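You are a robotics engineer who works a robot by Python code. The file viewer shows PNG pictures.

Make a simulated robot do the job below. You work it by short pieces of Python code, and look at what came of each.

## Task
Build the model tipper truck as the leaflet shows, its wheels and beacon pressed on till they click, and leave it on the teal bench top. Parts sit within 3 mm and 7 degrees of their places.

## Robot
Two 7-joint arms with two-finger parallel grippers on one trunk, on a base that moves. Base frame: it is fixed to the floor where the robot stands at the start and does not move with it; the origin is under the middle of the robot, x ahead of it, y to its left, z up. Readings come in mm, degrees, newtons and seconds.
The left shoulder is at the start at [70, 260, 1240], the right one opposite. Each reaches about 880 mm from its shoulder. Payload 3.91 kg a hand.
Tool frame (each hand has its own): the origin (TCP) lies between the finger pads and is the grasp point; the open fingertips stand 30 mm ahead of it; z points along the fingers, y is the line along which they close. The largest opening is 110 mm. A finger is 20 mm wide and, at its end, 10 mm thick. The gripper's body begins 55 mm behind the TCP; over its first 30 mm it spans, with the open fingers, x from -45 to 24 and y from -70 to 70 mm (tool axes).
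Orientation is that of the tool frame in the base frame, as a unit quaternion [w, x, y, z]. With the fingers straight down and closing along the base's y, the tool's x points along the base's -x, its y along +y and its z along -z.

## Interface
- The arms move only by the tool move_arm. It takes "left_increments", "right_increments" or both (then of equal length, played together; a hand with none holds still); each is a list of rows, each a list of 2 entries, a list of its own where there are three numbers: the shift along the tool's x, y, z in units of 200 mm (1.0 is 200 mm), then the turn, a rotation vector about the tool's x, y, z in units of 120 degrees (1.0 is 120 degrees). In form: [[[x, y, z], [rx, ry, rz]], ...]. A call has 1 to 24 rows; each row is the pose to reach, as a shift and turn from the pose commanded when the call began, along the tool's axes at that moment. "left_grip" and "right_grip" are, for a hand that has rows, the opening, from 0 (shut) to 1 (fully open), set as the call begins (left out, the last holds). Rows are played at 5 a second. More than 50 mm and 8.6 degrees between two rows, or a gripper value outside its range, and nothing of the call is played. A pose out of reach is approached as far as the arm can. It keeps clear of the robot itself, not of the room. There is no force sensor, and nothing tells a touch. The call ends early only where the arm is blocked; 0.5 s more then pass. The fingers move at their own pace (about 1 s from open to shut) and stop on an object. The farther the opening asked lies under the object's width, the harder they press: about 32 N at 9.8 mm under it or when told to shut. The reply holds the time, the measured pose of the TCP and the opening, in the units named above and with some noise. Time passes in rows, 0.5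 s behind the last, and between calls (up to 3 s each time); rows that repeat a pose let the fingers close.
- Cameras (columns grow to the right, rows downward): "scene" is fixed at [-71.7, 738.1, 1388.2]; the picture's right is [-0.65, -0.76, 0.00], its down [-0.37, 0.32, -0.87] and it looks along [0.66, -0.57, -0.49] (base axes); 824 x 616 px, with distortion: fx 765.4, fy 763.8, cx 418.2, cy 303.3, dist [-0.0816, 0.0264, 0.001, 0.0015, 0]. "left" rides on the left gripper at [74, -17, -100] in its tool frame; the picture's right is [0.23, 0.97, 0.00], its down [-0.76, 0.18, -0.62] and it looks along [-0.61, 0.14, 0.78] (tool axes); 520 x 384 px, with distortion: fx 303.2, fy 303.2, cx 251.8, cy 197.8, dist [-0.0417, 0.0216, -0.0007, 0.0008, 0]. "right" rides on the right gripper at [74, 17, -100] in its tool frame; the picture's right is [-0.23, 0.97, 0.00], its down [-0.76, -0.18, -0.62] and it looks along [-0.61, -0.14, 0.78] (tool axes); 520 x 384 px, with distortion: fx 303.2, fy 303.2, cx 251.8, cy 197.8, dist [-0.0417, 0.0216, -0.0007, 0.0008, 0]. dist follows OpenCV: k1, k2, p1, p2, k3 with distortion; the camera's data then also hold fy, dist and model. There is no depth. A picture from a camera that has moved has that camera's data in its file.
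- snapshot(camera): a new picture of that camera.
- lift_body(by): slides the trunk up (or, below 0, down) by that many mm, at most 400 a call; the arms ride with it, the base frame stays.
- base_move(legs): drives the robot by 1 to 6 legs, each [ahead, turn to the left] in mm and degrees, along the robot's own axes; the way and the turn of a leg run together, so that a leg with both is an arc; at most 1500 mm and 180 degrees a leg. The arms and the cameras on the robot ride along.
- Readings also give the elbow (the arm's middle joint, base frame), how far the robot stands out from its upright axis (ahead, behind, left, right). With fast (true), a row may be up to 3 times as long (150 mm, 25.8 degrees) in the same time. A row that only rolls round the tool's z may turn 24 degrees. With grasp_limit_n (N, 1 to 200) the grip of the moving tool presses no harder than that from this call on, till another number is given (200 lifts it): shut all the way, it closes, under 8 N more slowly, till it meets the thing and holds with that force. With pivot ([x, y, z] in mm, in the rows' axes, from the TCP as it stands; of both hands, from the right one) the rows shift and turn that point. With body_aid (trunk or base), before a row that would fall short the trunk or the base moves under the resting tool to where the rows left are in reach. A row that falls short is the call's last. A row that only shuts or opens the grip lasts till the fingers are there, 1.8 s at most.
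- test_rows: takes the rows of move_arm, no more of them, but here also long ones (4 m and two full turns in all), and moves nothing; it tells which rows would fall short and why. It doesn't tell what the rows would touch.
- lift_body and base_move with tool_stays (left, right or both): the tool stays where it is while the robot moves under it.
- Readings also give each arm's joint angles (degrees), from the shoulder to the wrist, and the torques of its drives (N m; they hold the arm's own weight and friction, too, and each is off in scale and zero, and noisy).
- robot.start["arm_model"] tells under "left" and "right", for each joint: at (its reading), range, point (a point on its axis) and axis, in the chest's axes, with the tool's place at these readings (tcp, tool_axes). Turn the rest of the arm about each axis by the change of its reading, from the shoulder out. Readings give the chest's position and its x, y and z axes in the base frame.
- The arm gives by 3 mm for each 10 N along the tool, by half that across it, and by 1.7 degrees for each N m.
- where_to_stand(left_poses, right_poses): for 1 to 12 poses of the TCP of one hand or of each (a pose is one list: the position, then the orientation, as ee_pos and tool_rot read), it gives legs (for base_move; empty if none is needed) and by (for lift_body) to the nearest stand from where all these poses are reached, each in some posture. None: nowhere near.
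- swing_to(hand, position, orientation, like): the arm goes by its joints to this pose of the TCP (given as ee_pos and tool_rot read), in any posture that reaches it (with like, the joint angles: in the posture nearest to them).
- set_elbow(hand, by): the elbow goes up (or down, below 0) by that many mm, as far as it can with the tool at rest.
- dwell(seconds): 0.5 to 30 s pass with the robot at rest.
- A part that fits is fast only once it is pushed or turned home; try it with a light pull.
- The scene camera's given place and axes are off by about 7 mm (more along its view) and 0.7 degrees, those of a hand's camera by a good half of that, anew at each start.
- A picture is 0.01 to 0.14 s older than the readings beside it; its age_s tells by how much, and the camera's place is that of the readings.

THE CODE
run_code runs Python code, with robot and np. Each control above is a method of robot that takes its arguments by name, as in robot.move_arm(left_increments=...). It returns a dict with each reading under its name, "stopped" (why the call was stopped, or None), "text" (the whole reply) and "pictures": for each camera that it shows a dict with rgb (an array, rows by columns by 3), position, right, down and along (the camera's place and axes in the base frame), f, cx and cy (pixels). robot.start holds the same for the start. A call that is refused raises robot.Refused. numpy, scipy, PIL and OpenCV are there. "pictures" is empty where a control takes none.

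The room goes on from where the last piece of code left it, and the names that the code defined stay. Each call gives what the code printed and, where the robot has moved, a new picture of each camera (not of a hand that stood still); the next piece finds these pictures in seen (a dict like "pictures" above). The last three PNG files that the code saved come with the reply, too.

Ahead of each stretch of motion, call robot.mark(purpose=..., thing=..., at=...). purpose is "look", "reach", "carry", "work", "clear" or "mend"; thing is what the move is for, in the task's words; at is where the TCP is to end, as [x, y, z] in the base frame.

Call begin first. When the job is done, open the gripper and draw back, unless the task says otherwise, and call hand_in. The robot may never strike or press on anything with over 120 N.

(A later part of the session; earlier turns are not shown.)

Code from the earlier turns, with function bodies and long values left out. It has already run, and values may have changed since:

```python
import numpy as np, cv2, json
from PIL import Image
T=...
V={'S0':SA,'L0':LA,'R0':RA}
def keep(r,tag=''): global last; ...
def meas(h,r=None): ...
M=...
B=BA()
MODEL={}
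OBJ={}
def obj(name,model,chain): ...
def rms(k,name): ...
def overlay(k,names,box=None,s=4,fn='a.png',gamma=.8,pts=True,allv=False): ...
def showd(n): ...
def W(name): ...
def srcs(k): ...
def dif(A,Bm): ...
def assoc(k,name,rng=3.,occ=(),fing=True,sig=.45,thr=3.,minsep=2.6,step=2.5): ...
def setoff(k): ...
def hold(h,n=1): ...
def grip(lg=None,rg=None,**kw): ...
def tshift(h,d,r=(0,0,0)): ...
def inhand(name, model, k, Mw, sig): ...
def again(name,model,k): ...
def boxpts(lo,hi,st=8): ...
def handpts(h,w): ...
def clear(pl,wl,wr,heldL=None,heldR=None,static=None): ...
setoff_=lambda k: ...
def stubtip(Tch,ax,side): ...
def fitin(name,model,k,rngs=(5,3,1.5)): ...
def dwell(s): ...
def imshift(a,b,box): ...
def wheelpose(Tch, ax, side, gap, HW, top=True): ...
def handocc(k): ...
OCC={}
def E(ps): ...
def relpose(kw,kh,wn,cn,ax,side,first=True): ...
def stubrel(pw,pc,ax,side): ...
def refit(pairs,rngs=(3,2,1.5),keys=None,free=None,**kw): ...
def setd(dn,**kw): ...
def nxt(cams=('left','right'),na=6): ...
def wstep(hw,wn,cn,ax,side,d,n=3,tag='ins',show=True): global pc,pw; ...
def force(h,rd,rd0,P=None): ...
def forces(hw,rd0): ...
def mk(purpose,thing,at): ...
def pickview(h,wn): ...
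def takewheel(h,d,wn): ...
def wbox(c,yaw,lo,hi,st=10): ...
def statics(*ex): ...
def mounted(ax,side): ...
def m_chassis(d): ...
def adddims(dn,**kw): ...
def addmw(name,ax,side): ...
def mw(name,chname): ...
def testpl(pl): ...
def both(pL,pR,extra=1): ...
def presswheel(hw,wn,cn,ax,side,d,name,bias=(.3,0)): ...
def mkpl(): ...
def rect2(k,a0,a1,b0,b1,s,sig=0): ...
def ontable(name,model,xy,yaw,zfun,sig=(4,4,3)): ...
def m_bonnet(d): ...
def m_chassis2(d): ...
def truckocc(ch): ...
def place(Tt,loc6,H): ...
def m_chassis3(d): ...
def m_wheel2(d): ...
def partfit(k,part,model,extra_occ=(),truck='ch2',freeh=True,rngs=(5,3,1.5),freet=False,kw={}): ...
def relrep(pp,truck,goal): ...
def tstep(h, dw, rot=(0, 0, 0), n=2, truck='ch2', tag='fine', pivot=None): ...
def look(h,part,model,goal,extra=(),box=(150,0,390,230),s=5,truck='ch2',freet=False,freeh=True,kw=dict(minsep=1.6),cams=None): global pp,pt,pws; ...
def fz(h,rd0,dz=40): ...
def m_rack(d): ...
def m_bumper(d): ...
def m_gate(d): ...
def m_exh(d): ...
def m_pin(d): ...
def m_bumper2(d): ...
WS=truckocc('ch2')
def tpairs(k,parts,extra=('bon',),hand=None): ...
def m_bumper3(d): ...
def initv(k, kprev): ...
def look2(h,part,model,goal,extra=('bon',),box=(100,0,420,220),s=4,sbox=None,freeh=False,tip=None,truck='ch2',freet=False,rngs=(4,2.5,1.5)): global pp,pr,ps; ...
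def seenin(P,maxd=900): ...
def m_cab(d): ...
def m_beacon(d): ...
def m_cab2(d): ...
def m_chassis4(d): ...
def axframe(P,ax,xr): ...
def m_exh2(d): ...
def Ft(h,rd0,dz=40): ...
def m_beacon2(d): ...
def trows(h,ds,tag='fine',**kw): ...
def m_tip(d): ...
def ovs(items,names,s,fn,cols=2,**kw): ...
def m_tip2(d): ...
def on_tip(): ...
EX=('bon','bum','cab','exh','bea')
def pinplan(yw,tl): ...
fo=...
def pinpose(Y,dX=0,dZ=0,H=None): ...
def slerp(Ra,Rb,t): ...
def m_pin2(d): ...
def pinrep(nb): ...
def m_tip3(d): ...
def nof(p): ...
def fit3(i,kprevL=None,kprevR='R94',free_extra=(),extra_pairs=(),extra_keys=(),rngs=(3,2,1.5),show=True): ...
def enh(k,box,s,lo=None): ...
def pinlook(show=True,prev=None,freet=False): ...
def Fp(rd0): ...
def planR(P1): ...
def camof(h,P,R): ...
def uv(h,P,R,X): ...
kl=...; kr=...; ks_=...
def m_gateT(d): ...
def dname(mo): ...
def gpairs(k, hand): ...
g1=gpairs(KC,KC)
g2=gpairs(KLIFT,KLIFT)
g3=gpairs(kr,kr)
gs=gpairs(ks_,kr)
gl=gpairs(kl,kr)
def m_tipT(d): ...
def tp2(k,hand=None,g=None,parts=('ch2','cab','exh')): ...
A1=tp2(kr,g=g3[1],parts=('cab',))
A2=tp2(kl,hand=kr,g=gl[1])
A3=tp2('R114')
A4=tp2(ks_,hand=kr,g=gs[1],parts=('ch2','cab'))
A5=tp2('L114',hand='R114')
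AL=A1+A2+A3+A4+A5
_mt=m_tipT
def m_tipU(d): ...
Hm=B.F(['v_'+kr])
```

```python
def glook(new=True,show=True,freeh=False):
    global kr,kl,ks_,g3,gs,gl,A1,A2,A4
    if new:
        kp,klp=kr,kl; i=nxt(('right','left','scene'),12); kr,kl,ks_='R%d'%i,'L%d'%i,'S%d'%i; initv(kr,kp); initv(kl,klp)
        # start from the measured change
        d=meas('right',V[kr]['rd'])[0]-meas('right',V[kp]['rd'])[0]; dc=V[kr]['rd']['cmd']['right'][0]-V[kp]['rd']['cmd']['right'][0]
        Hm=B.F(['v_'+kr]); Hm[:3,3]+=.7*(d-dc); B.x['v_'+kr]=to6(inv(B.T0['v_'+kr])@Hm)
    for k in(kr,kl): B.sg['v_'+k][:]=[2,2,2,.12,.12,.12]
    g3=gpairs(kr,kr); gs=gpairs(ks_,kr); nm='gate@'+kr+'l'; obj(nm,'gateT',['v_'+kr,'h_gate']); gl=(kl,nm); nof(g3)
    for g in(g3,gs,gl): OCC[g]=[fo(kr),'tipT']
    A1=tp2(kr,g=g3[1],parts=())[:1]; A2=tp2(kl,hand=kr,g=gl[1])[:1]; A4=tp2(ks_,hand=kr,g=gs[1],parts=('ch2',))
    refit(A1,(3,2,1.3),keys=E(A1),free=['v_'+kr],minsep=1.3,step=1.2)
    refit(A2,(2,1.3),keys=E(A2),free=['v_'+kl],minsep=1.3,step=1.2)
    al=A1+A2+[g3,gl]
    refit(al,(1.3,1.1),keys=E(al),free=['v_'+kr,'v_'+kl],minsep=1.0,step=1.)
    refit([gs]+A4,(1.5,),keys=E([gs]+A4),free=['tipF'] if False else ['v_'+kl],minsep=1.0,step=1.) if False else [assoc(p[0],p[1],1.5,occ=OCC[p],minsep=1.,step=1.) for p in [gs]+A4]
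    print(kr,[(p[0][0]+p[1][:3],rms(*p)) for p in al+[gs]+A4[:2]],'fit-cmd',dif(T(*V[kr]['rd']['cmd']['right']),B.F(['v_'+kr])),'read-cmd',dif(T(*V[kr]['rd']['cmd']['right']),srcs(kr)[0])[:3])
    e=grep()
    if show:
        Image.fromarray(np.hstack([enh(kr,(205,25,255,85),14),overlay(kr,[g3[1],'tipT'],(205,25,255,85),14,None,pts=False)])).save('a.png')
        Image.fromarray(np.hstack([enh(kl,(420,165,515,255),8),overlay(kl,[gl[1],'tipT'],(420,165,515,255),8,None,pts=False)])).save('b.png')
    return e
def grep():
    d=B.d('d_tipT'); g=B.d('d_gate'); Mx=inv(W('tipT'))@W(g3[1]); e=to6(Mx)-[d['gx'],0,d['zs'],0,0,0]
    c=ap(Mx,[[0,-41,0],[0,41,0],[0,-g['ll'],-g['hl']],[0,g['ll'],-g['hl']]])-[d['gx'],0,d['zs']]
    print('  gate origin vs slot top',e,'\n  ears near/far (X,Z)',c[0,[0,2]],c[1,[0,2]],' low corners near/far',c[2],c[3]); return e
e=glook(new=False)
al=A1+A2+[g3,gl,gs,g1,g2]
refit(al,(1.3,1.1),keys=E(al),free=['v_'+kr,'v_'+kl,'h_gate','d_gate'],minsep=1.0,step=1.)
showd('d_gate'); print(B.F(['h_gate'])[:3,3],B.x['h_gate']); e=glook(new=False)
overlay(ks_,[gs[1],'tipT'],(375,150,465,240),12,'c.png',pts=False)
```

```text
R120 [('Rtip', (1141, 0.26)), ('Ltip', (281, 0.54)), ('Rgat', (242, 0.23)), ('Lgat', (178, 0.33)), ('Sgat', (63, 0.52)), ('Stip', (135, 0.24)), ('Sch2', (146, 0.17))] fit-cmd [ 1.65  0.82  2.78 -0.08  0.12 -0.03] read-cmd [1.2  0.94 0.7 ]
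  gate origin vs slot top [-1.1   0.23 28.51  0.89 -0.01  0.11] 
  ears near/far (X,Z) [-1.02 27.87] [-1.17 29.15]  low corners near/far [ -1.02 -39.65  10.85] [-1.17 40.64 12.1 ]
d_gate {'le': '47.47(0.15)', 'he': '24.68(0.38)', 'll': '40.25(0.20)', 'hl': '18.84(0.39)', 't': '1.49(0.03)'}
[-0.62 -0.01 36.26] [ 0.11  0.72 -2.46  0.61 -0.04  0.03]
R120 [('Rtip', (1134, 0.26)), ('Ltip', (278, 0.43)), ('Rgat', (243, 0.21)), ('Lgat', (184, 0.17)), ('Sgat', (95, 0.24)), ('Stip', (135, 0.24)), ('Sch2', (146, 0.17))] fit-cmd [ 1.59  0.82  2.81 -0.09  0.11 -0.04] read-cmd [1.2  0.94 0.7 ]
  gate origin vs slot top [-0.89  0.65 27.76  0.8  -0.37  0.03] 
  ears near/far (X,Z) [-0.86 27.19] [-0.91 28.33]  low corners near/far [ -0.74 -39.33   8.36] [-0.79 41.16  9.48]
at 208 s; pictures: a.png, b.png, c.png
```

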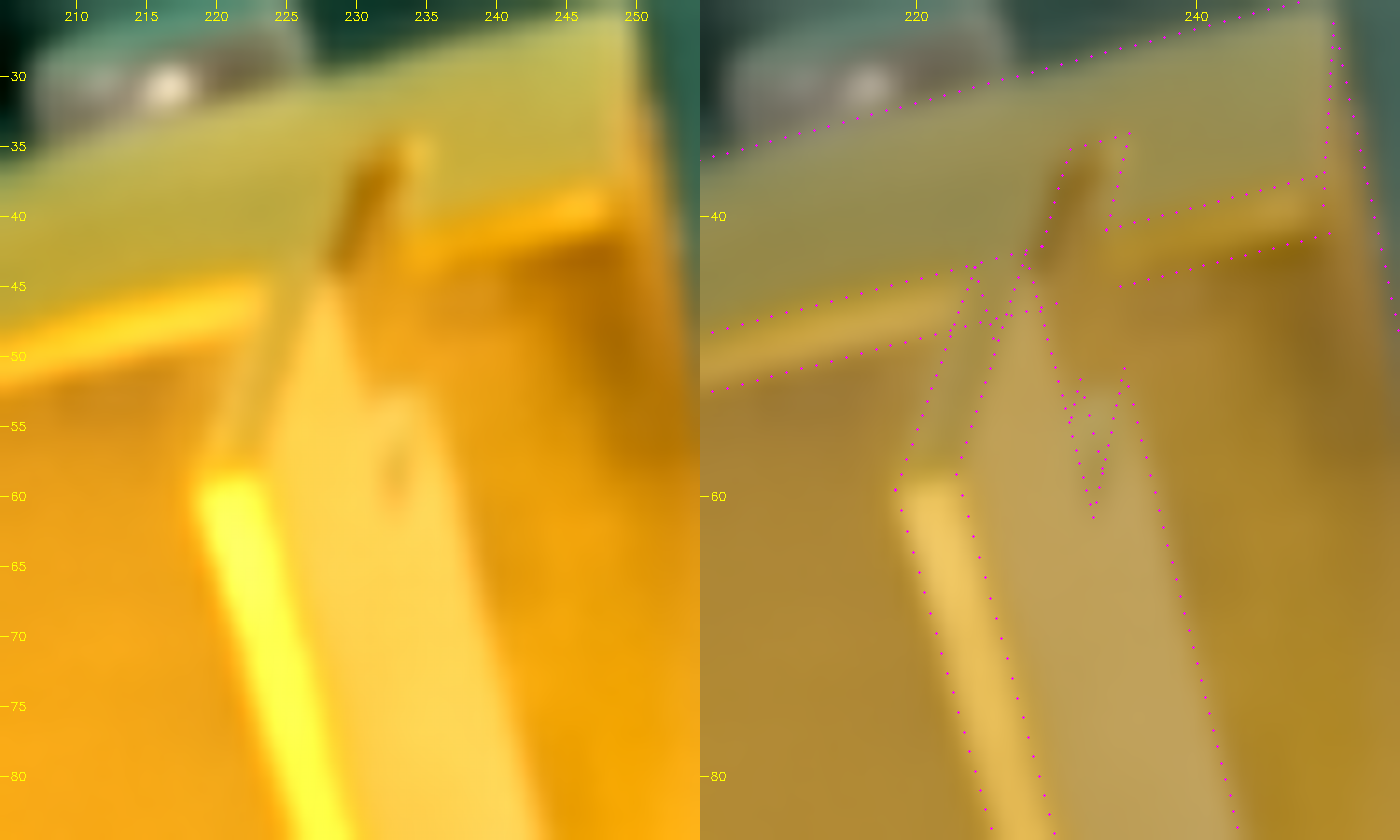

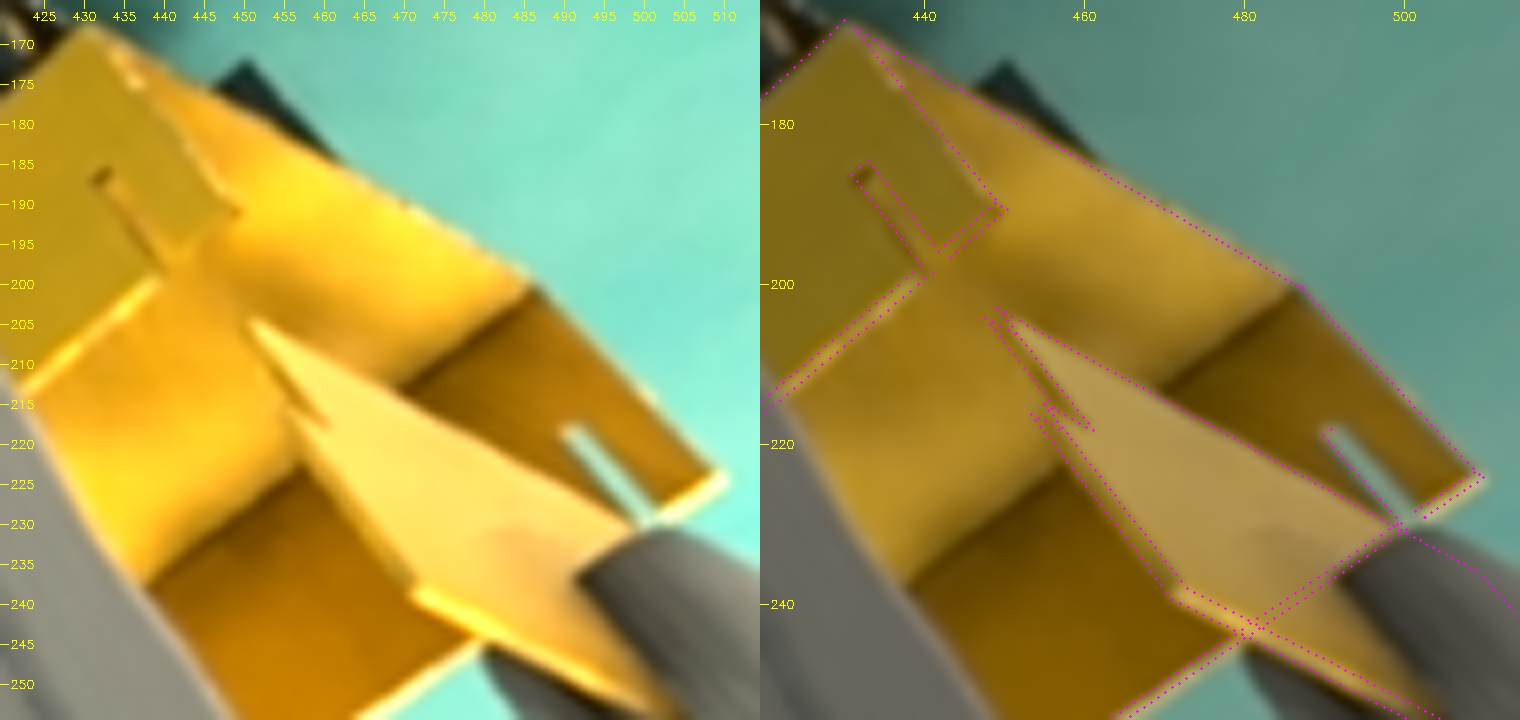

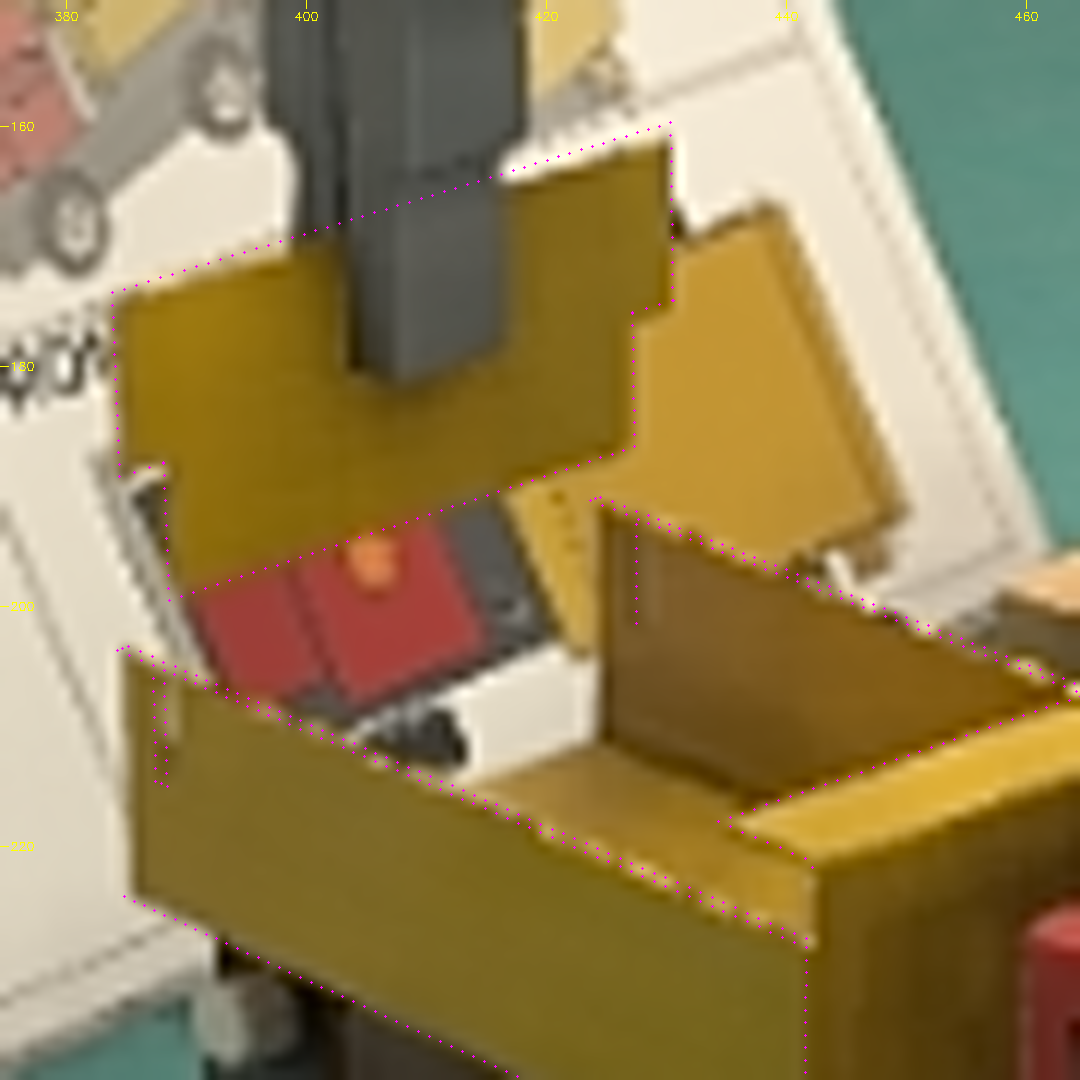

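```python
def peak(prof,x):
    i=np.argmax(prof[1:-1])+1; a,b,c=prof[i-1:i+2]; return x[i]+(x[1]-x[0])*.5*(a-c)/(a-2*b+c)
from scipy.ndimage import map_coordinates, gaussian_filter1d
def edgeat(k,p0,dirv,rng=3.,half=.8,lin=True):
    im=V[k]['rgb'].astype(float); im=(im/255)**2.2 if lin else im/255
    dirv=np.array(dirv,float)/np.linalg.norm(dirv); n=np.array([-dirv[1],dirv[0]]); s=np.arange(-rng,rng+.01,.25)
    Q=np.array(p0)[None,None]+s[:,None,None]*dirv+np.linspace(-half,half,5)[None,:,None]*n
    pr=np.stack([map_coordinates(im[...,c],[Q[...,1],Q[...,0]],order=3).mean(1) for c in range(3)],1)
    g=np.linalg.norm(gaussian_filter1d(pr,2,axis=0,order=1,mode='nearest'),axis=1); t=peak(g,s); return np.array(p0)+t*dirv
G0={'R115':dict(nt=(226.5,41),nb=(230.2,30.5),ft=(269.5,206.5)),'R116':dict(nt=(223.5,54),nb=(228.3,39.5),ft=(275.3,244.3)),'R117':dict(nt=(219.7,58.5),nb=(225,43.3),ft=(273.3,247.3)),
    'R118':dict(nt=(220.7,58.3),nb=(226,43.2)),'R119':dict(nt=(220.7,58.3),nb=(226,43.2)),'R120':dict(nt=(220.7,58.3),lc=(233.3,52.4))}
PT={}
for k,d in G0.items():
    for n,p0 in d.items(): PT[k,n]=edgeat(k,p0,(.27,1),2.5)
    print(k,{n:(PT[k,n].round(2).tolist(),edgeat(k,d[n],(.27,1),2.5,lin=False)[1].round(2)) for n in d})
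```

```text
R115 {'nt': ([226.62, 41.44], np.float64(41.4)), 'nb': ([230.22, 30.59], np.float64(30.78)), 'ft': ([269.52, 206.59], np.float64(206.5))}
R116 {'nt': ([223.61, 54.4], np.float64(54.38)), 'nb': ([228.24, 39.27], np.float64(39.41)), 'ft': ([275.23, 244.05], np.float64(244.07))}
R117 {'nt': ([219.89, 59.19], np.float64(59.17)), 'nb': ([224.99, 43.25], np.float64(43.39)), 'ft': ([273.44, 247.82], np.float64(247.58))}
R118 {'nt': ([220.85, 58.84], np.float64(58.82)), 'nb': ([225.91, 42.86], np.float64(43.02))}
R119 {'nt': ([220.85, 58.86], np.float64(58.83)), 'nb': ([225.95, 43.03], np.float64(43.15))}
R120 {'nt': ([220.92, 59.11], np.float64(59.03)), 'lc': ([233.31, 52.44], np.float64(52.35))}
at 208 s; pictures: none, as the robot has not moved
```

```python
obj('gaT','gateT',['ga0'])
def addpt(k,name,n,sig=.2):
    p=V[k]; ch=OBJ[name][1]; uvm=PT[k,n]; dv=np.array([.27,1]); dv/=np.linalg.norm(dv)
    def fn():
        g=B.d('d_gate'); X={'nt':(0,-g['le'],g['he']),'nb':(0,-g['le'],0),'ft':(0,g['le'],g['he']),'lc':(0,-g['ll'],-g['hl'])}[n]
        return np.array([(pj(p,ap(inv(B.F(p['chain']))@B.F(ch),[X]))[0]-uvm)@dv/sig])
    B.add(('pt',k,n),p['chain']+ch+['d_gate'],fn,3.); return ('pt',k,n)
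keys=[]; prs=[]
for k in('R115','R116','R117'):
    OCC[(k,'gaT')]=['rack']; OCC[(k,'rack')]=['gaT']; prs+=[(k,'gaT'),(k,'rack')]; keys+=[addpt(k,'gaT',n) for n in('nt','nb','ft')]
for g in(g1,g2): keys+=[addpt(g[0],g[1],n) for n in('nt','nb')]
keys+=[addpt(kr,g3[1],n) for n in('nt','lc')]
def link():
    e=to6(inv(B.F(['h_gate']))@inv(B.F(['v_R117']))@W('gaT')); return np.r_[e[1]/.15,e[2]/.2,e[3]/.1]
B.add('link',['h_gate','v_R117','ga0'],link,5.)
B.add('level',['ga0'],lambda:np.array([np.degrees(W('gaT')[2,1])/.12]),5.)
B.mu['ga0']=B.x['ga0'].copy(); B.sg['ga0'][:]=[1,1,1.5,.5,1.5,.5]
setd('d_gate',le=(47.2,1.),he=(22.5,1.5),ll=(40.,1.),hl=(17.,2.))
B.x['h_gate']=np.array([0,0.2,-.8,0,0,0.])
al=A1+A2+A4[:2]+[g3,gl,gs,g1,g2]+prs
fr=['v_'+kr,'v_'+kl,'h_gate','d_gate','ga0','v_R115','v_R116','v_R117']
B.sg['v_'+kr][:3]=.7
refit(al,(2,1.3,1.1),keys=E(al)+keys+['link','level'],free=fr,minsep=1.0,step=1.)
showd('d_gate'); print(B.F(['h_gate'])[:3,3],B.x['h_gate'],link(),to6(W('gaT')))
print([(k[1:],round(float(B.obs[k][1]()[0]*.2),2)) for k in keys]); print([(p,rms(*p)) for p in al])
for k in('R115','R116','R117',kr): print(k,dif(srcs(k)[0],B.F(['v_'+k])))
e=grep()
overlay(ks_,[gs[1],'tipT'],(375,150,465,240),12,'c.png',pts=False)
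```

```text
d_gate {'le': '47.05(0.10)', 'he': '24.10(0.25)', 'll': '39.27(0.14)', 'hl': '18.68(0.30)', 't': '1.50(0.02)'}
[-0.19 -0.13 36.67] [ 0.23  0.29 -2.87  0.21  0.12 -0.1 ] [ 0.18 -0.82 -0.54] [ 862.65 -379.57  885.79    0.34   -0.01 -171.38]
[(('R115', 'nt'), -0.05), (('R115', 'nb'), 0.02), (('R115', 'ft'), 0.35), (('R116', 'nt'), 0.13), (('R116', 'nb'), -0.06), (('R116', 'ft'), 0.2), (('R117', 'nt'), 0.09), (('R117', 'nb'), 0.08), (('R117', 'ft'), -0.06), (('R118', 'nt'), 0.12), (('R118', 'nb'), 0.2), (('R119', 'nt'), 0.11), (('R119', 'nb'), 0.03), (('R120', 'nt'), -0.16), (('R120', 'lc'), -0.21)]
[(('R120', 'tipT'), (1130, 0.27)), (('L120', 'tipT'), (276, 0.43)), (('S120', 'tipT'), (133, 0.23)), (('S120', 'ch2'), (142, 0.17)), (('R120', 'gate@R120'), (243, 0.2)), (('L120', 'gate@R120l'), (183, 0.18)), (('S120', 'gate@R120s'), (82, 0.32)), (('R118', 'gate@R118'), (188, 0.12)), (('R119', 'gate@R119'), (192, 0.11)), (('R115', 'gaT'), (359, 0.17)), (('R115', 'rack'), (502, 0.12)), (('R116', 'gaT'), (441, 0.18)), (('R116', 'rack'), (407, 0.12)), (('R117', 'gaT'), (433, 0.18)), (('R117', 'rack'), (385, 0.12))]
R115 [-0.33  0.32  1.16 -0.02  0.    0.12]
R116 [ 0.11 -0.64  0.76  0.03 -0.    0.06]
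R117 [-0.15 -0.11  1.03  0.06  0.02  0.07]
R120 [ 0.37 -0.18  2.21  0.09 -0.1  -0.11]
  gate origin vs slot top [-0.77  0.27 27.45  0.37 -0.19 -0.12] 
  ears near/far (X,Z) [-0.86 27.19] [-0.69 27.71]  low corners near/far [ -0.8  -38.89   8.52] [-0.63 39.66  9.03]
at 208 s; pictures: c.png
```

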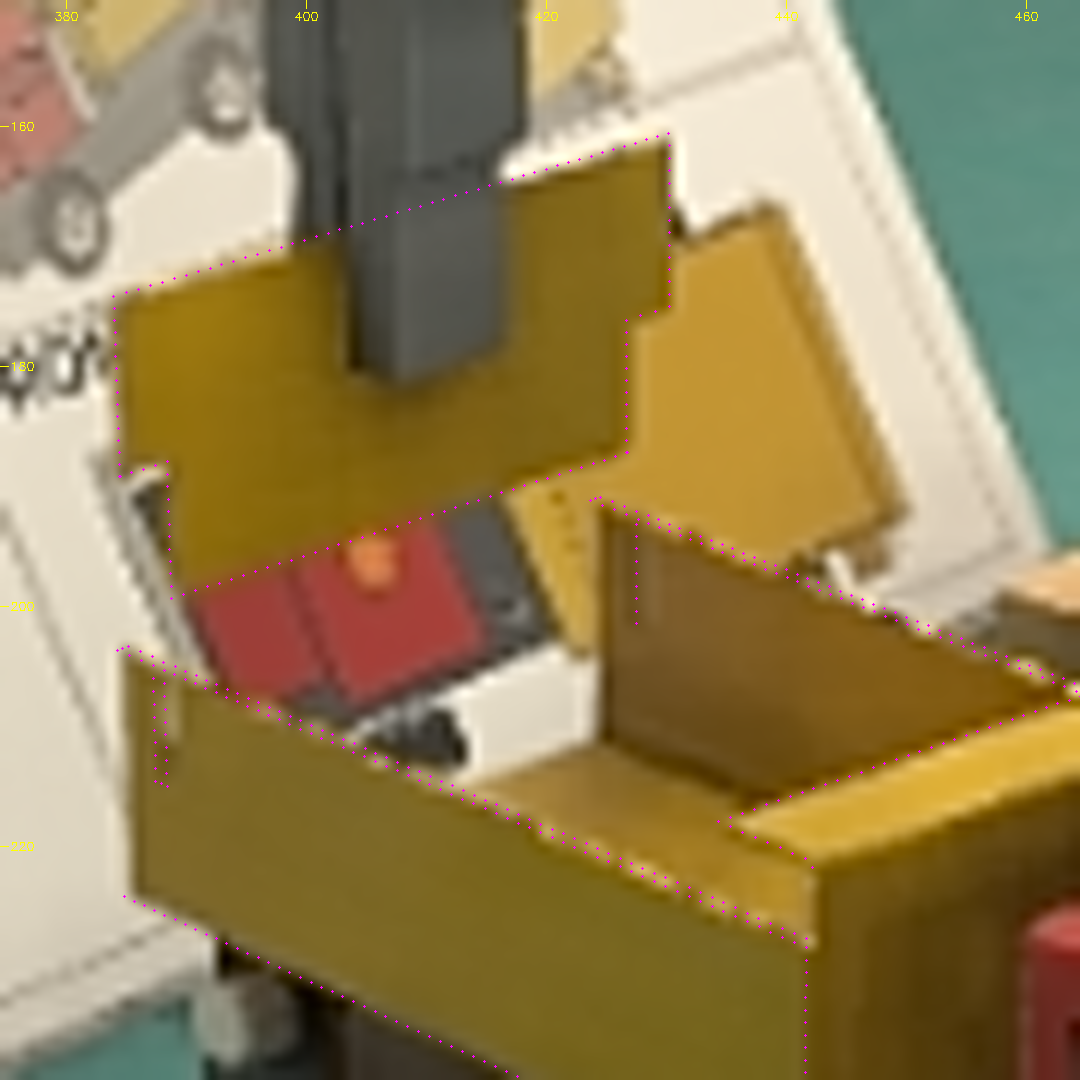

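```python
trows('right',[[0.4,-0.1,-3.2],[0.65,-0.2,-6.2],[0.65,-0.2,-6.2]])
rd0=last
e=glook()
```

```text
R121 [('Rtip', (1142, 0.28)), ('Ltip', (269, 0.48)), ('Rgat', (254, 0.19)), ('Lgat', (179, 0.19)), ('Sgat', (93, 0.42)), ('Stip', (135, 0.23)), ('Sch2', (146, 0.15))] fit-cmd [1.06 0.54 1.41 0.02 0.01 0.01] read-cmd [-0.46 -0.44 -1.2 ]
  gate origin vs slot top [ 0.34  0.24 19.75  0.29 -0.11 -0.05] 
  ears near/far (X,Z) [ 0.3  19.54] [ 0.37 19.96]  low corners near/far [  0.34 -38.94   0.88] [ 0.4  39.61  1.27]
at 209 s; pictures: scene, right, a.png, b.png
```

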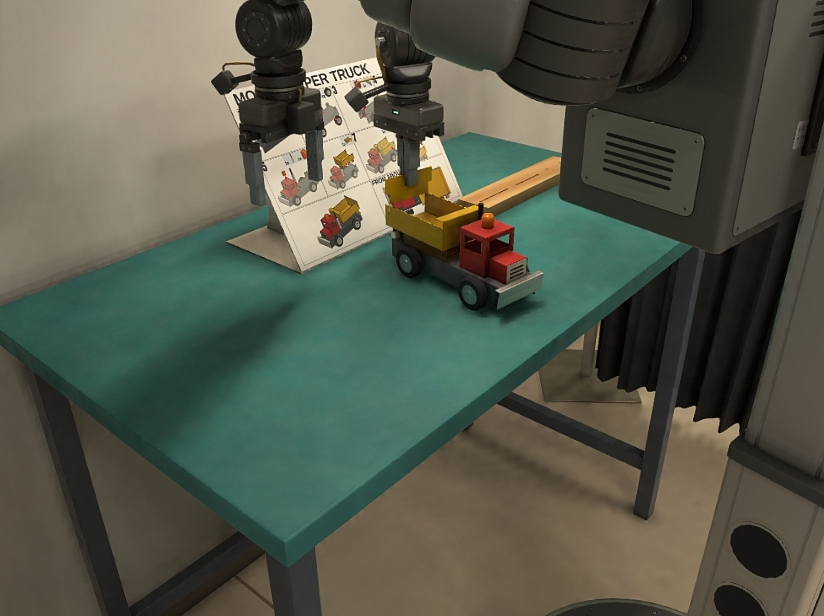

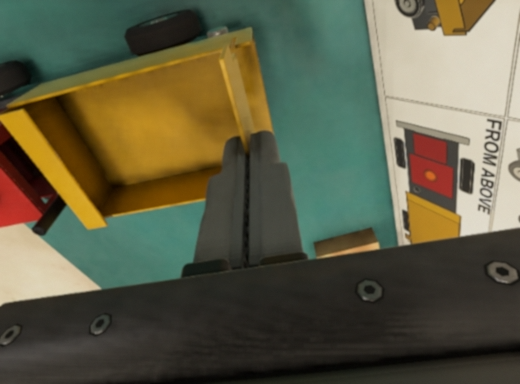

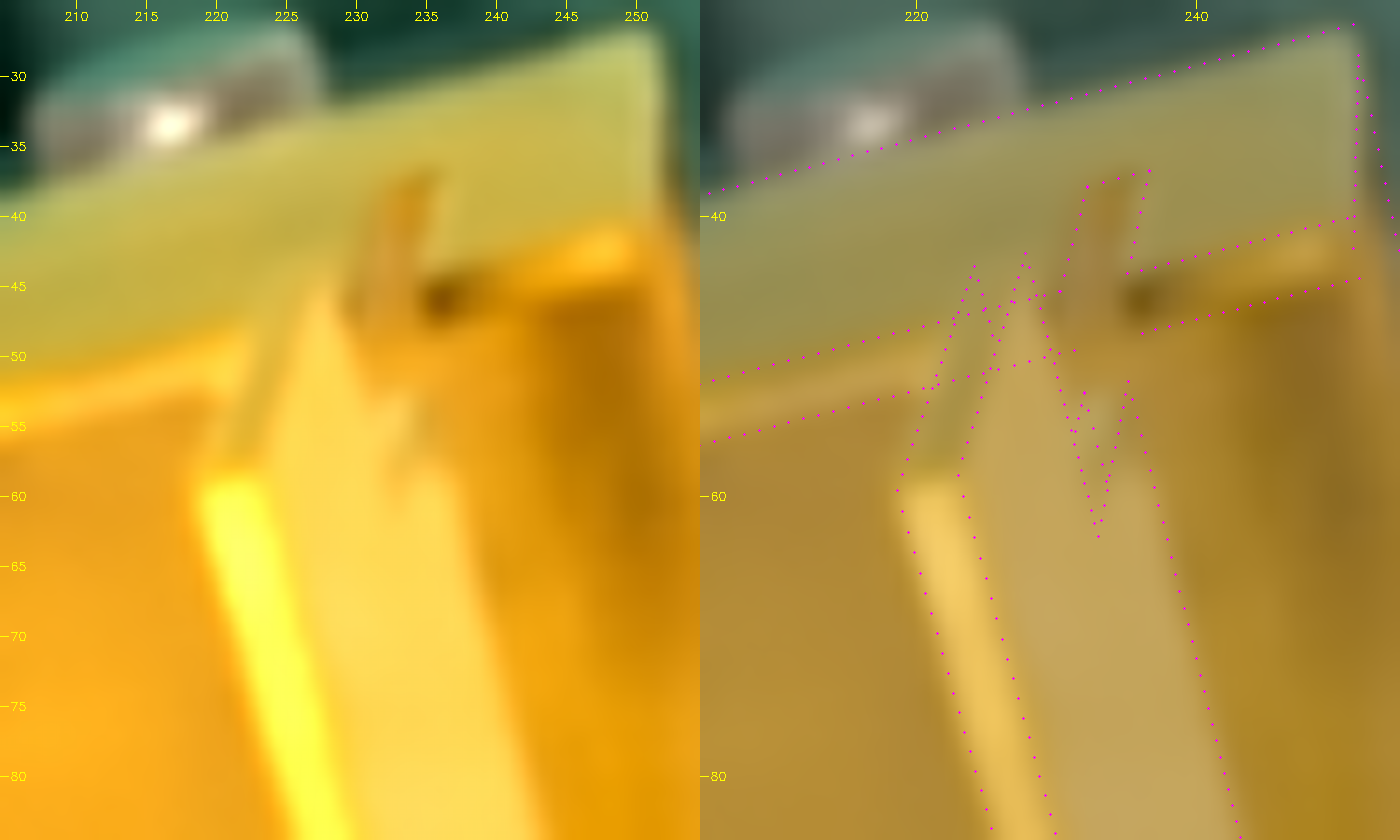

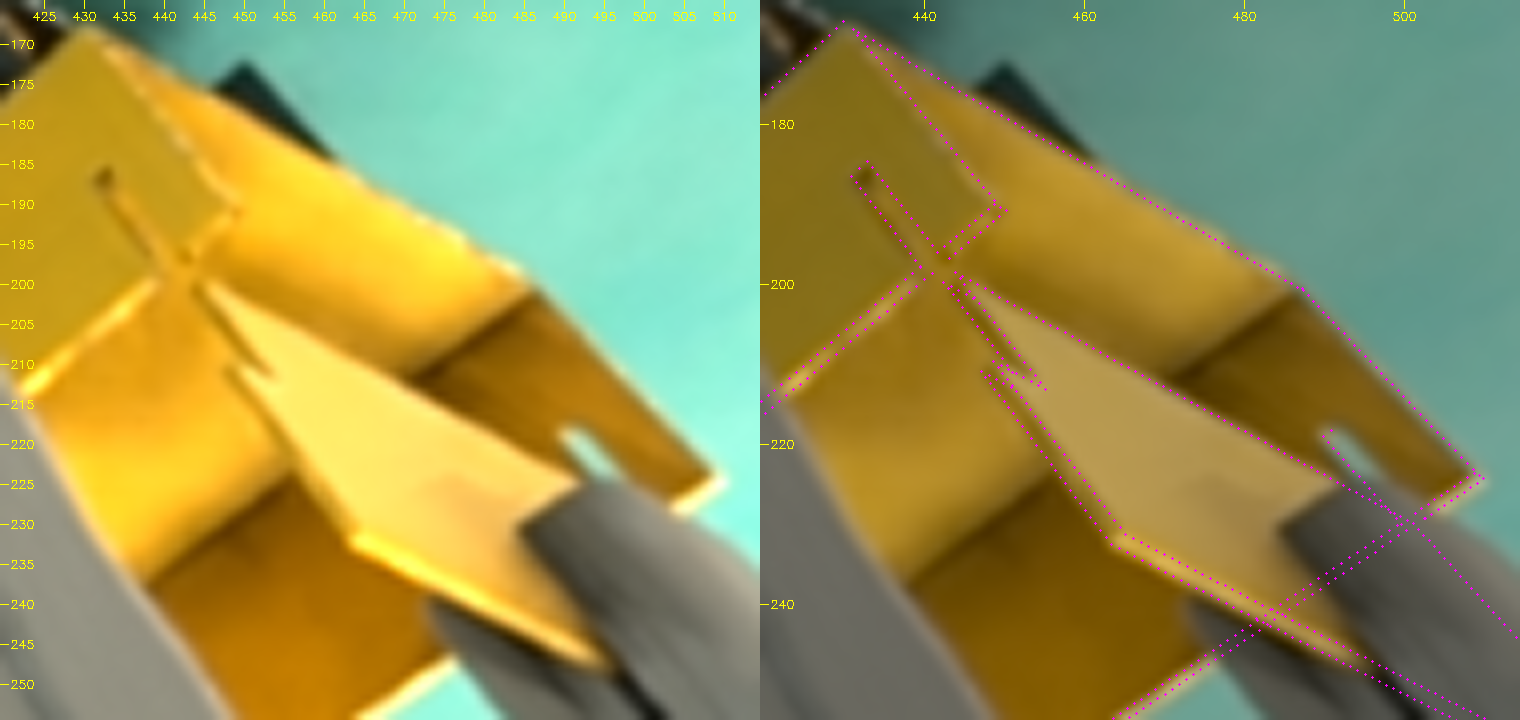

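```python
trows('right',[[-0.1,-0.3,-1.5],[-0.15,-0.35,-4.5],[-0.15,-0.35,-4.5]])
F=Ft('right',rd0); print(F.round(1))
e=glook()
if e[2]<16.5 and abs(e[1])<.9 and abs(F[2])<2.0 and rms(kl,'tipT')[1]<.6:
    dz=-(e[2]-3.2); dx=-.7*e[0]; dy=-.7*e[1]
    trows('right',[[dx*.5,dy*.5,dz*.4],[dx,dy,dz*.8],[dx,dy,dz],[dx,dy,dz]])
    print(Ft('right',rd0).round(1)); e=glook()
```

```text
[0.2 0.  0.6]
R122 [('Rtip', (1149, 0.29)), ('Ltip', (261, 0.45)), ('Rgat', (248, 0.17)), ('Lgat', (169, 0.2)), ('Sgat', (91, 0.32)), ('Stip', (134, 0.22)), ('Sch2', (145, 0.2))] fit-cmd [0.76 1.01 1.8  0.   0.   0.  ] read-cmd [-0.31  0.73  0.5 ]
  gate origin vs slot top [ 0.47 -0.56 15.64  0.3  -0.1  -0.05] 
  ears near/far (X,Z) [ 0.44 15.42] [ 0.51 15.85]  low corners near/far [  0.47 -39.73  -3.25] [ 0.54 38.81 -2.83]
[0.3 0.1 0.2]
R123 [('Rtip', (1181, 0.28)), ('Ltip', (226, 0.37)), ('Rgat', (240, 0.18)), ('Lgat', (115, 0.26)), ('Sgat', (67, 0.26)), ('Stip', (129, 0.22)), ('Sch2', (146, 0.2))] fit-cmd [ 1.52  0.85  0.97 -0.04  0.05  0.04] read-cmd [-0.17  0.58 -0.36]
  gate origin vs slot top [-0.61  0.02  2.37  0.34 -0.15 -0.02] 
  ears near/far (X,Z) [-0.62  2.13] [-0.6   2.62]  low corners near/far [ -0.57 -39.14 -16.54] [ -0.55  39.41 -16.07]
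at 210 s; pictures: scene, right, a.png, b.png
```

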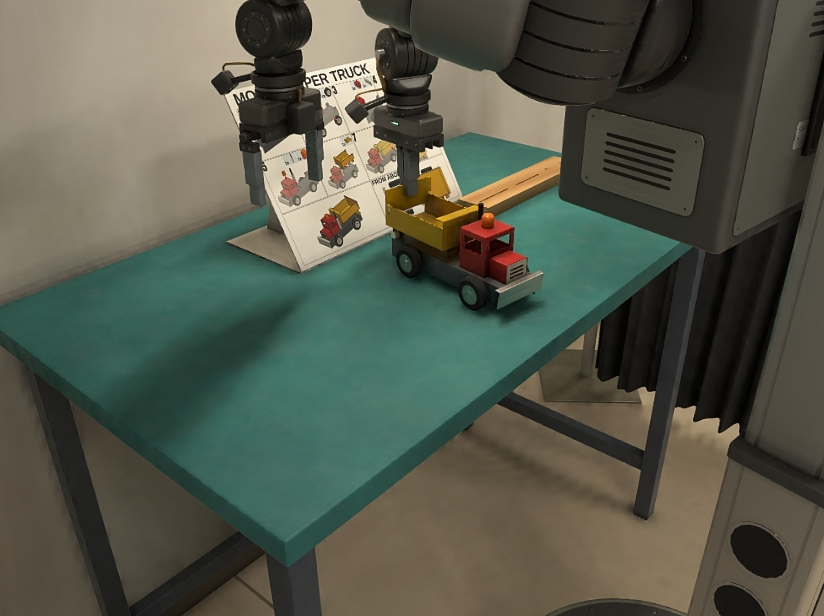

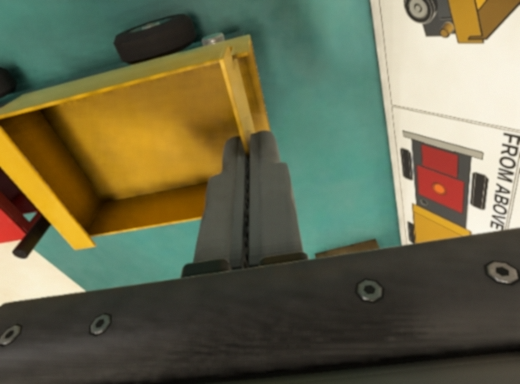

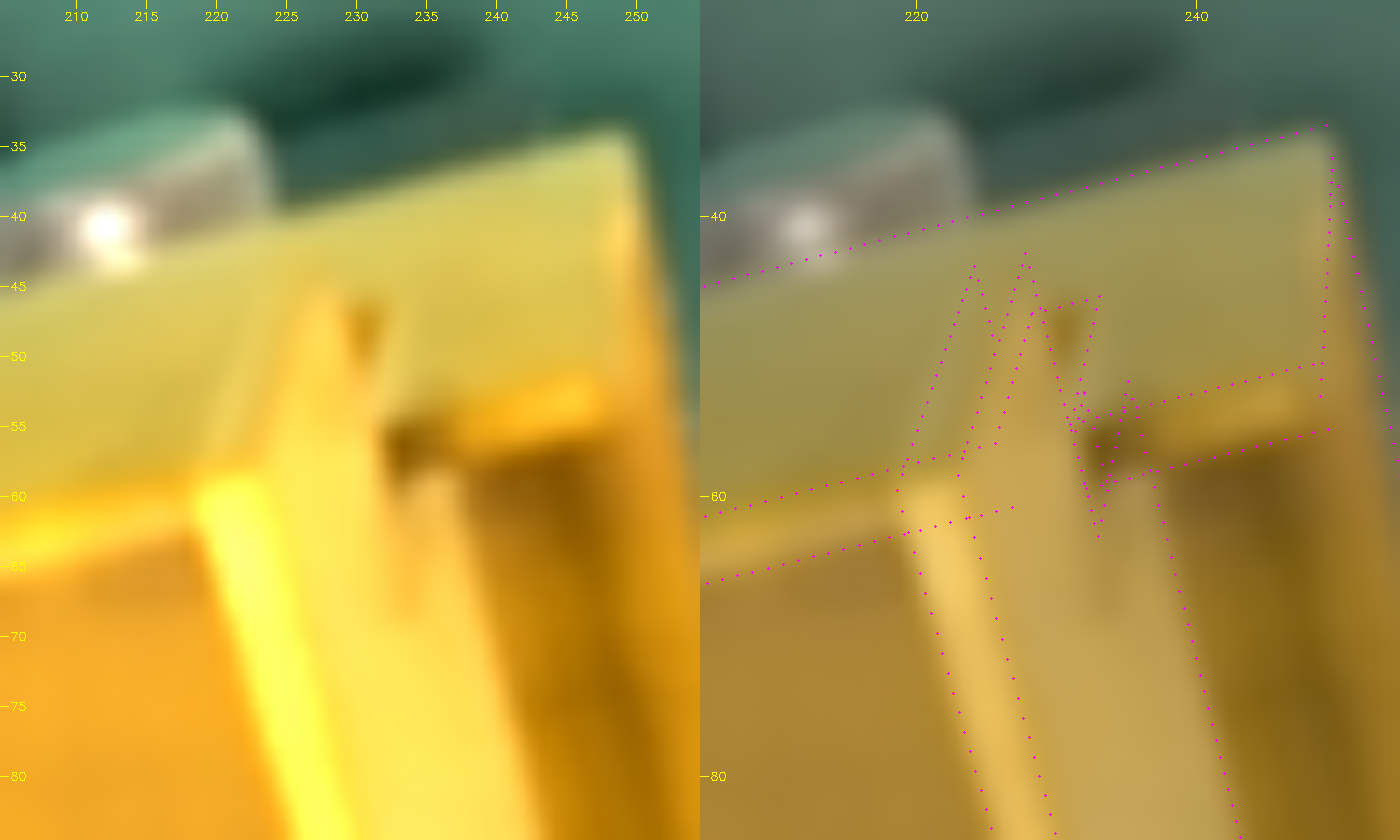

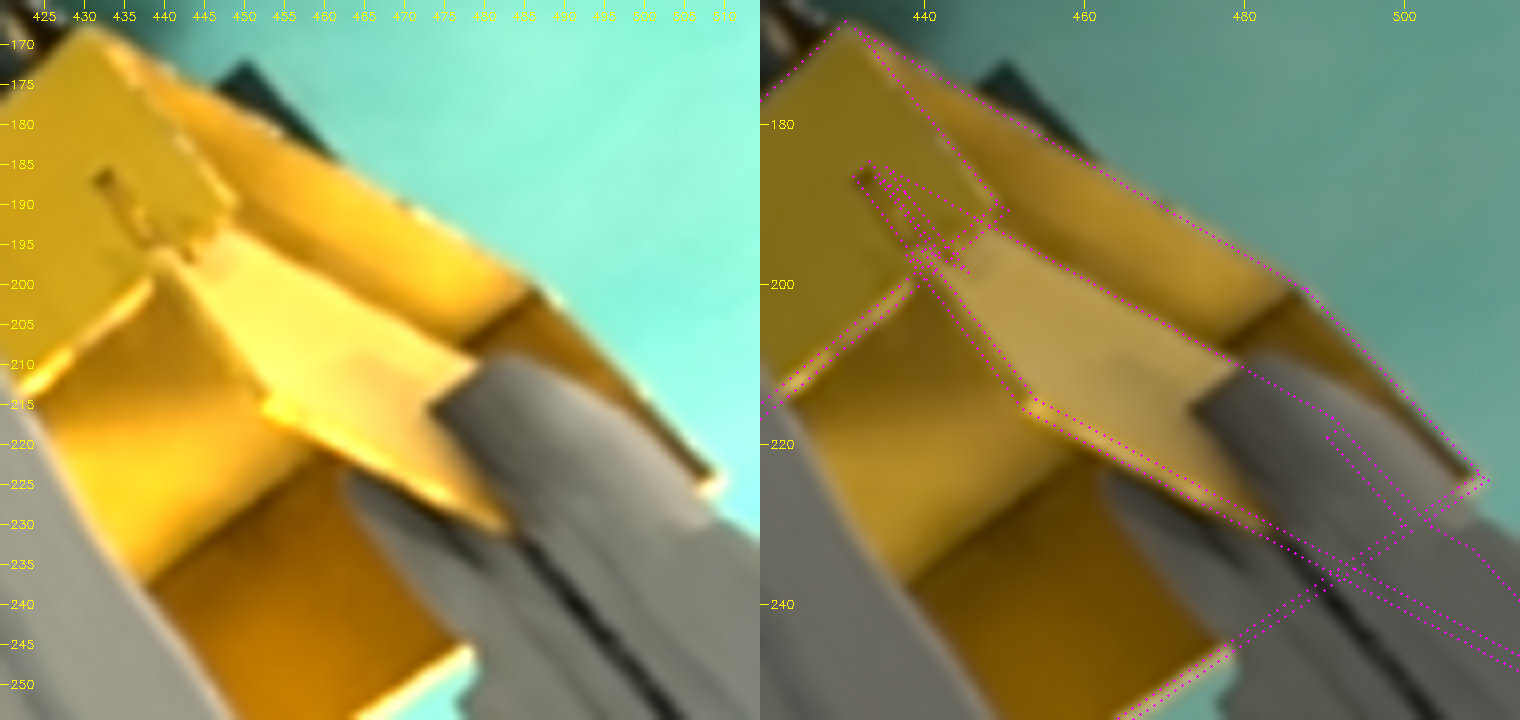

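```python
trows('right',[[0.42,0,-0.6],[0.42,0,-0.6]])
print(Ft('right',rd0).round(1)); e=glook()
```

```text
[ 0.1 -0.1  0. ]
R124 [('Rtip', (1191, 0.32)), ('Ltip', (230, 0.39)), ('Rgat', (240, 0.2)), ('Lgat', (113, 0.15)), ('Sgat', (60, 0.9)), ('Stip', (129, 0.21)), ('Sch2', (145, 0.16))] fit-cmd [ 0.7   0.72  0.3   0.01 -0.03 -0.02] read-cmd [-0.45 -0.42 -1.16]
  gate origin vs slot top [ 0.58  0.13  1.11  0.3  -0.07 -0.08] 
  ears near/far (X,Z) [0.52 0.89] [0.64 1.32]  low corners near/far [  0.55 -39.04 -17.77] [  0.66  39.5  -17.37]
at 211 s; pictures: scene, a.png, b.png
```

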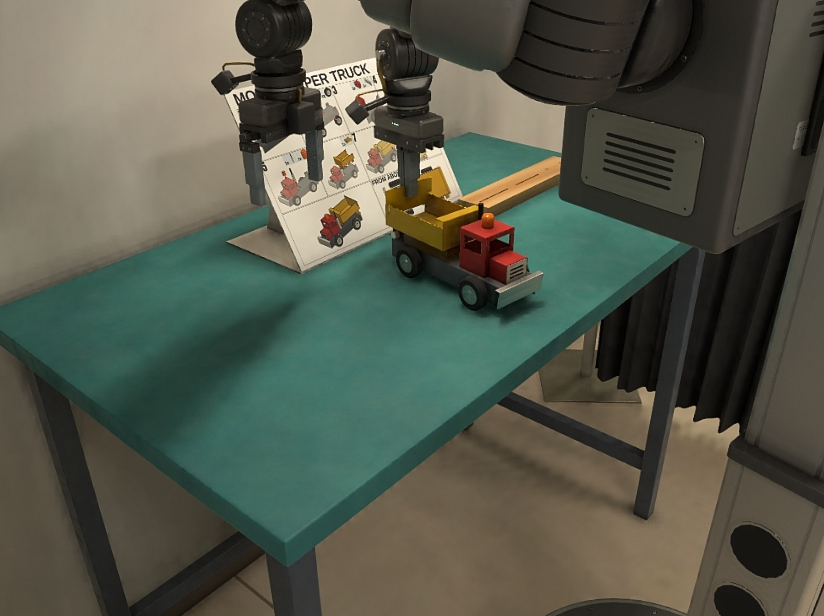

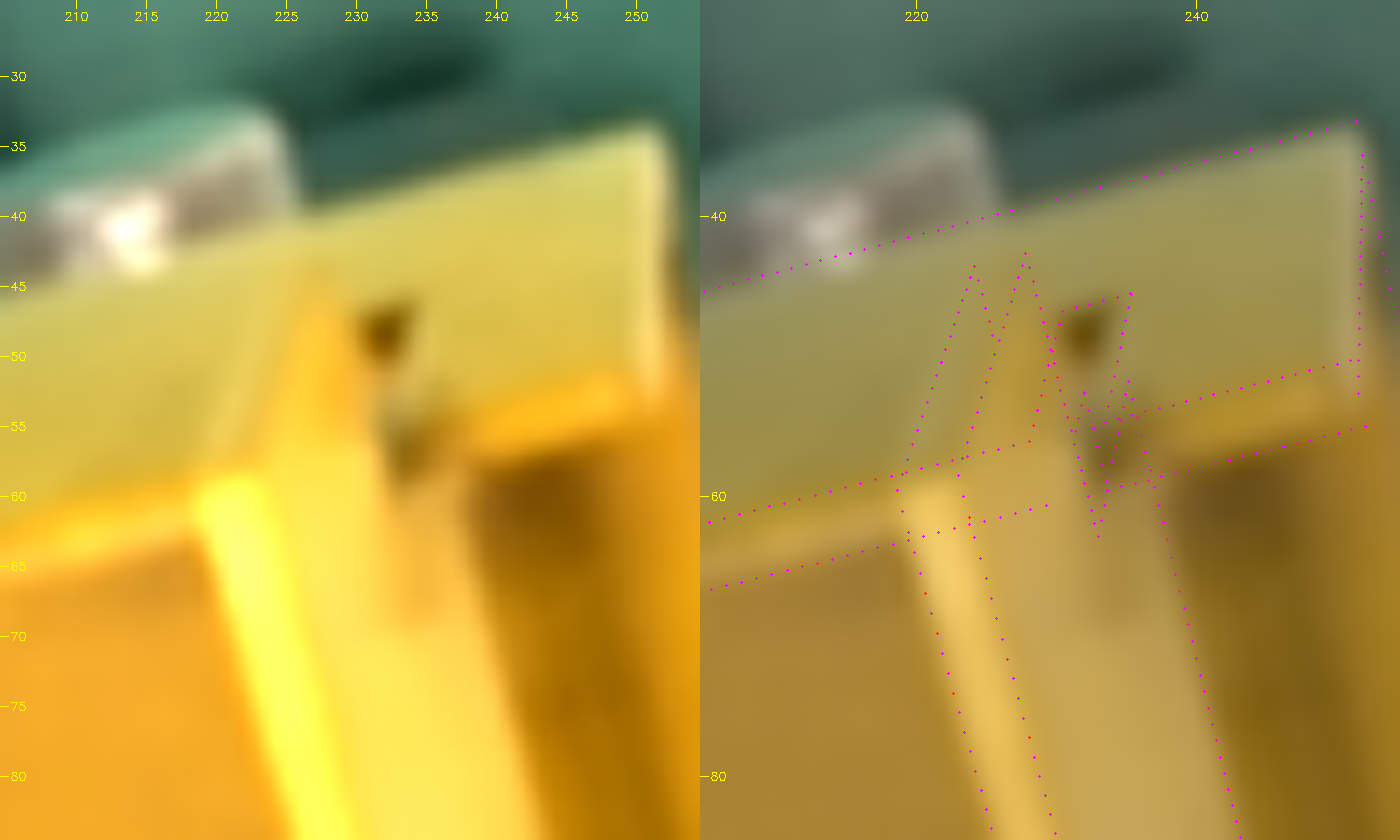

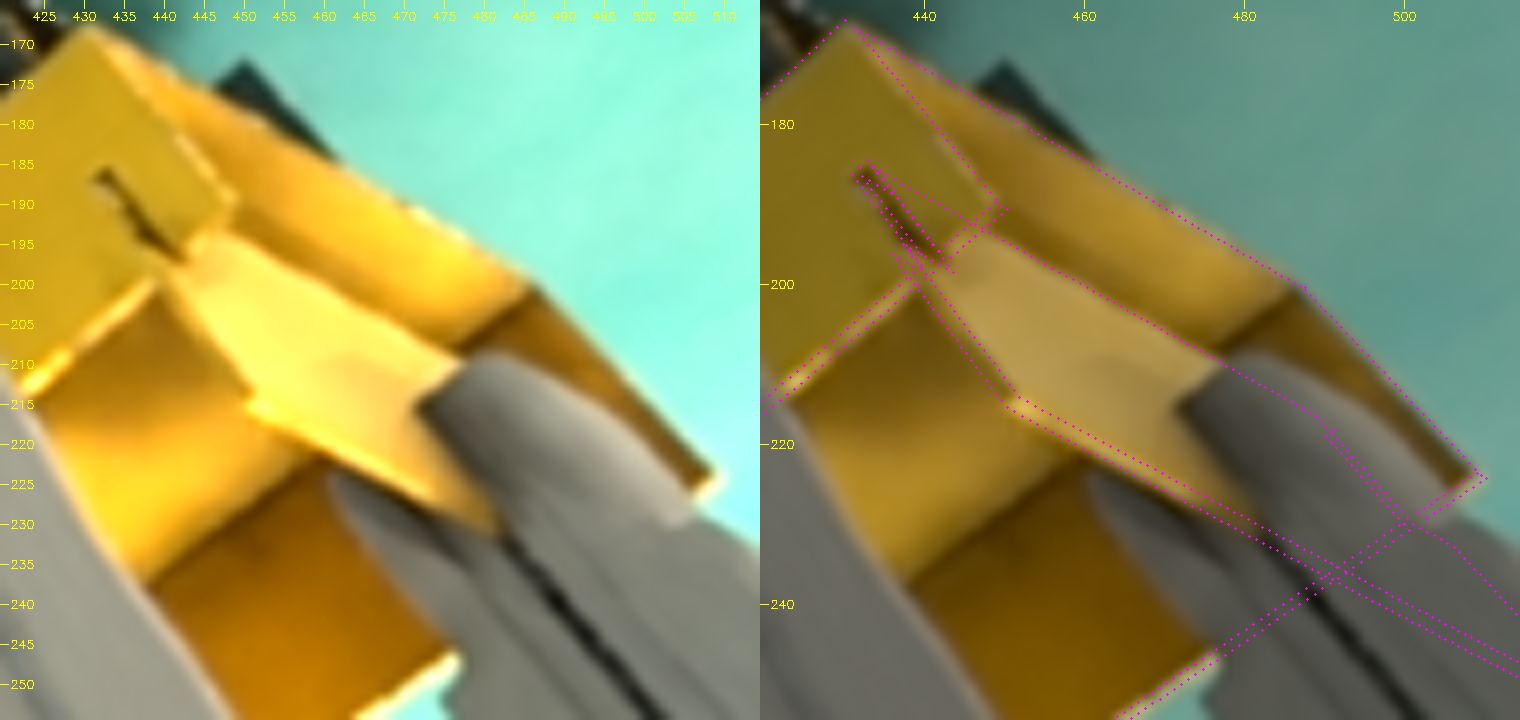

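```python
KL0=kl; KS0=ks_
trows('right',[[-0.3,0,-0.4],[-0.4,0,-1.4],[-0.4,0,-2.6],[-0.4,0,-2.6]])
print(Ft('right',rd0).round(1)); e=glook()
print(dif(B.F(['v_'+KL0]),B.F(['v_'+kl])))
dd=np.abs(V[ks_]['rgb'].astype(float)/V[ks_]['rgb'].mean()-V[KS0]['rgb'].astype(float)/V[KS0]['rgb'].mean()).mean(2)[150:320,370:560]
Image.fromarray(np.clip(dd*600,0,255).astype(np.uint8)).resize((190*5,170*5),Image.NEAREST).save('c.png')
```

```text
[ 0.3 -0.   0.3]
R125 [('Rtip', (1195, 0.34)), ('Ltip', (222, 0.37)), ('Rgat', (233, 0.19)), ('Lgat', (110, 0.2)), ('Sgat', (62, 0.38)), ('Stip', (128, 0.22)), ('Sch2', (147, 0.17))] fit-cmd [ 0.46  1.08  1.66  0.03 -0.07  0.04] read-cmd [-0.15  0.69 -0.46]
  gate origin vs slot top [ 0.38 -0.24 -0.13  0.28 -0.03 -0.02] 
  ears near/far (X,Z) [ 0.37 -0.33] [0.4  0.07]  low corners near/far [  0.38 -39.42 -19.  ] [  0.41  39.13 -18.62]
[-0.05 -0.22  0.02  0.08 -0.01  0.  ]
at 212 s; pictures: scene, a.png, b.png, c.png
```

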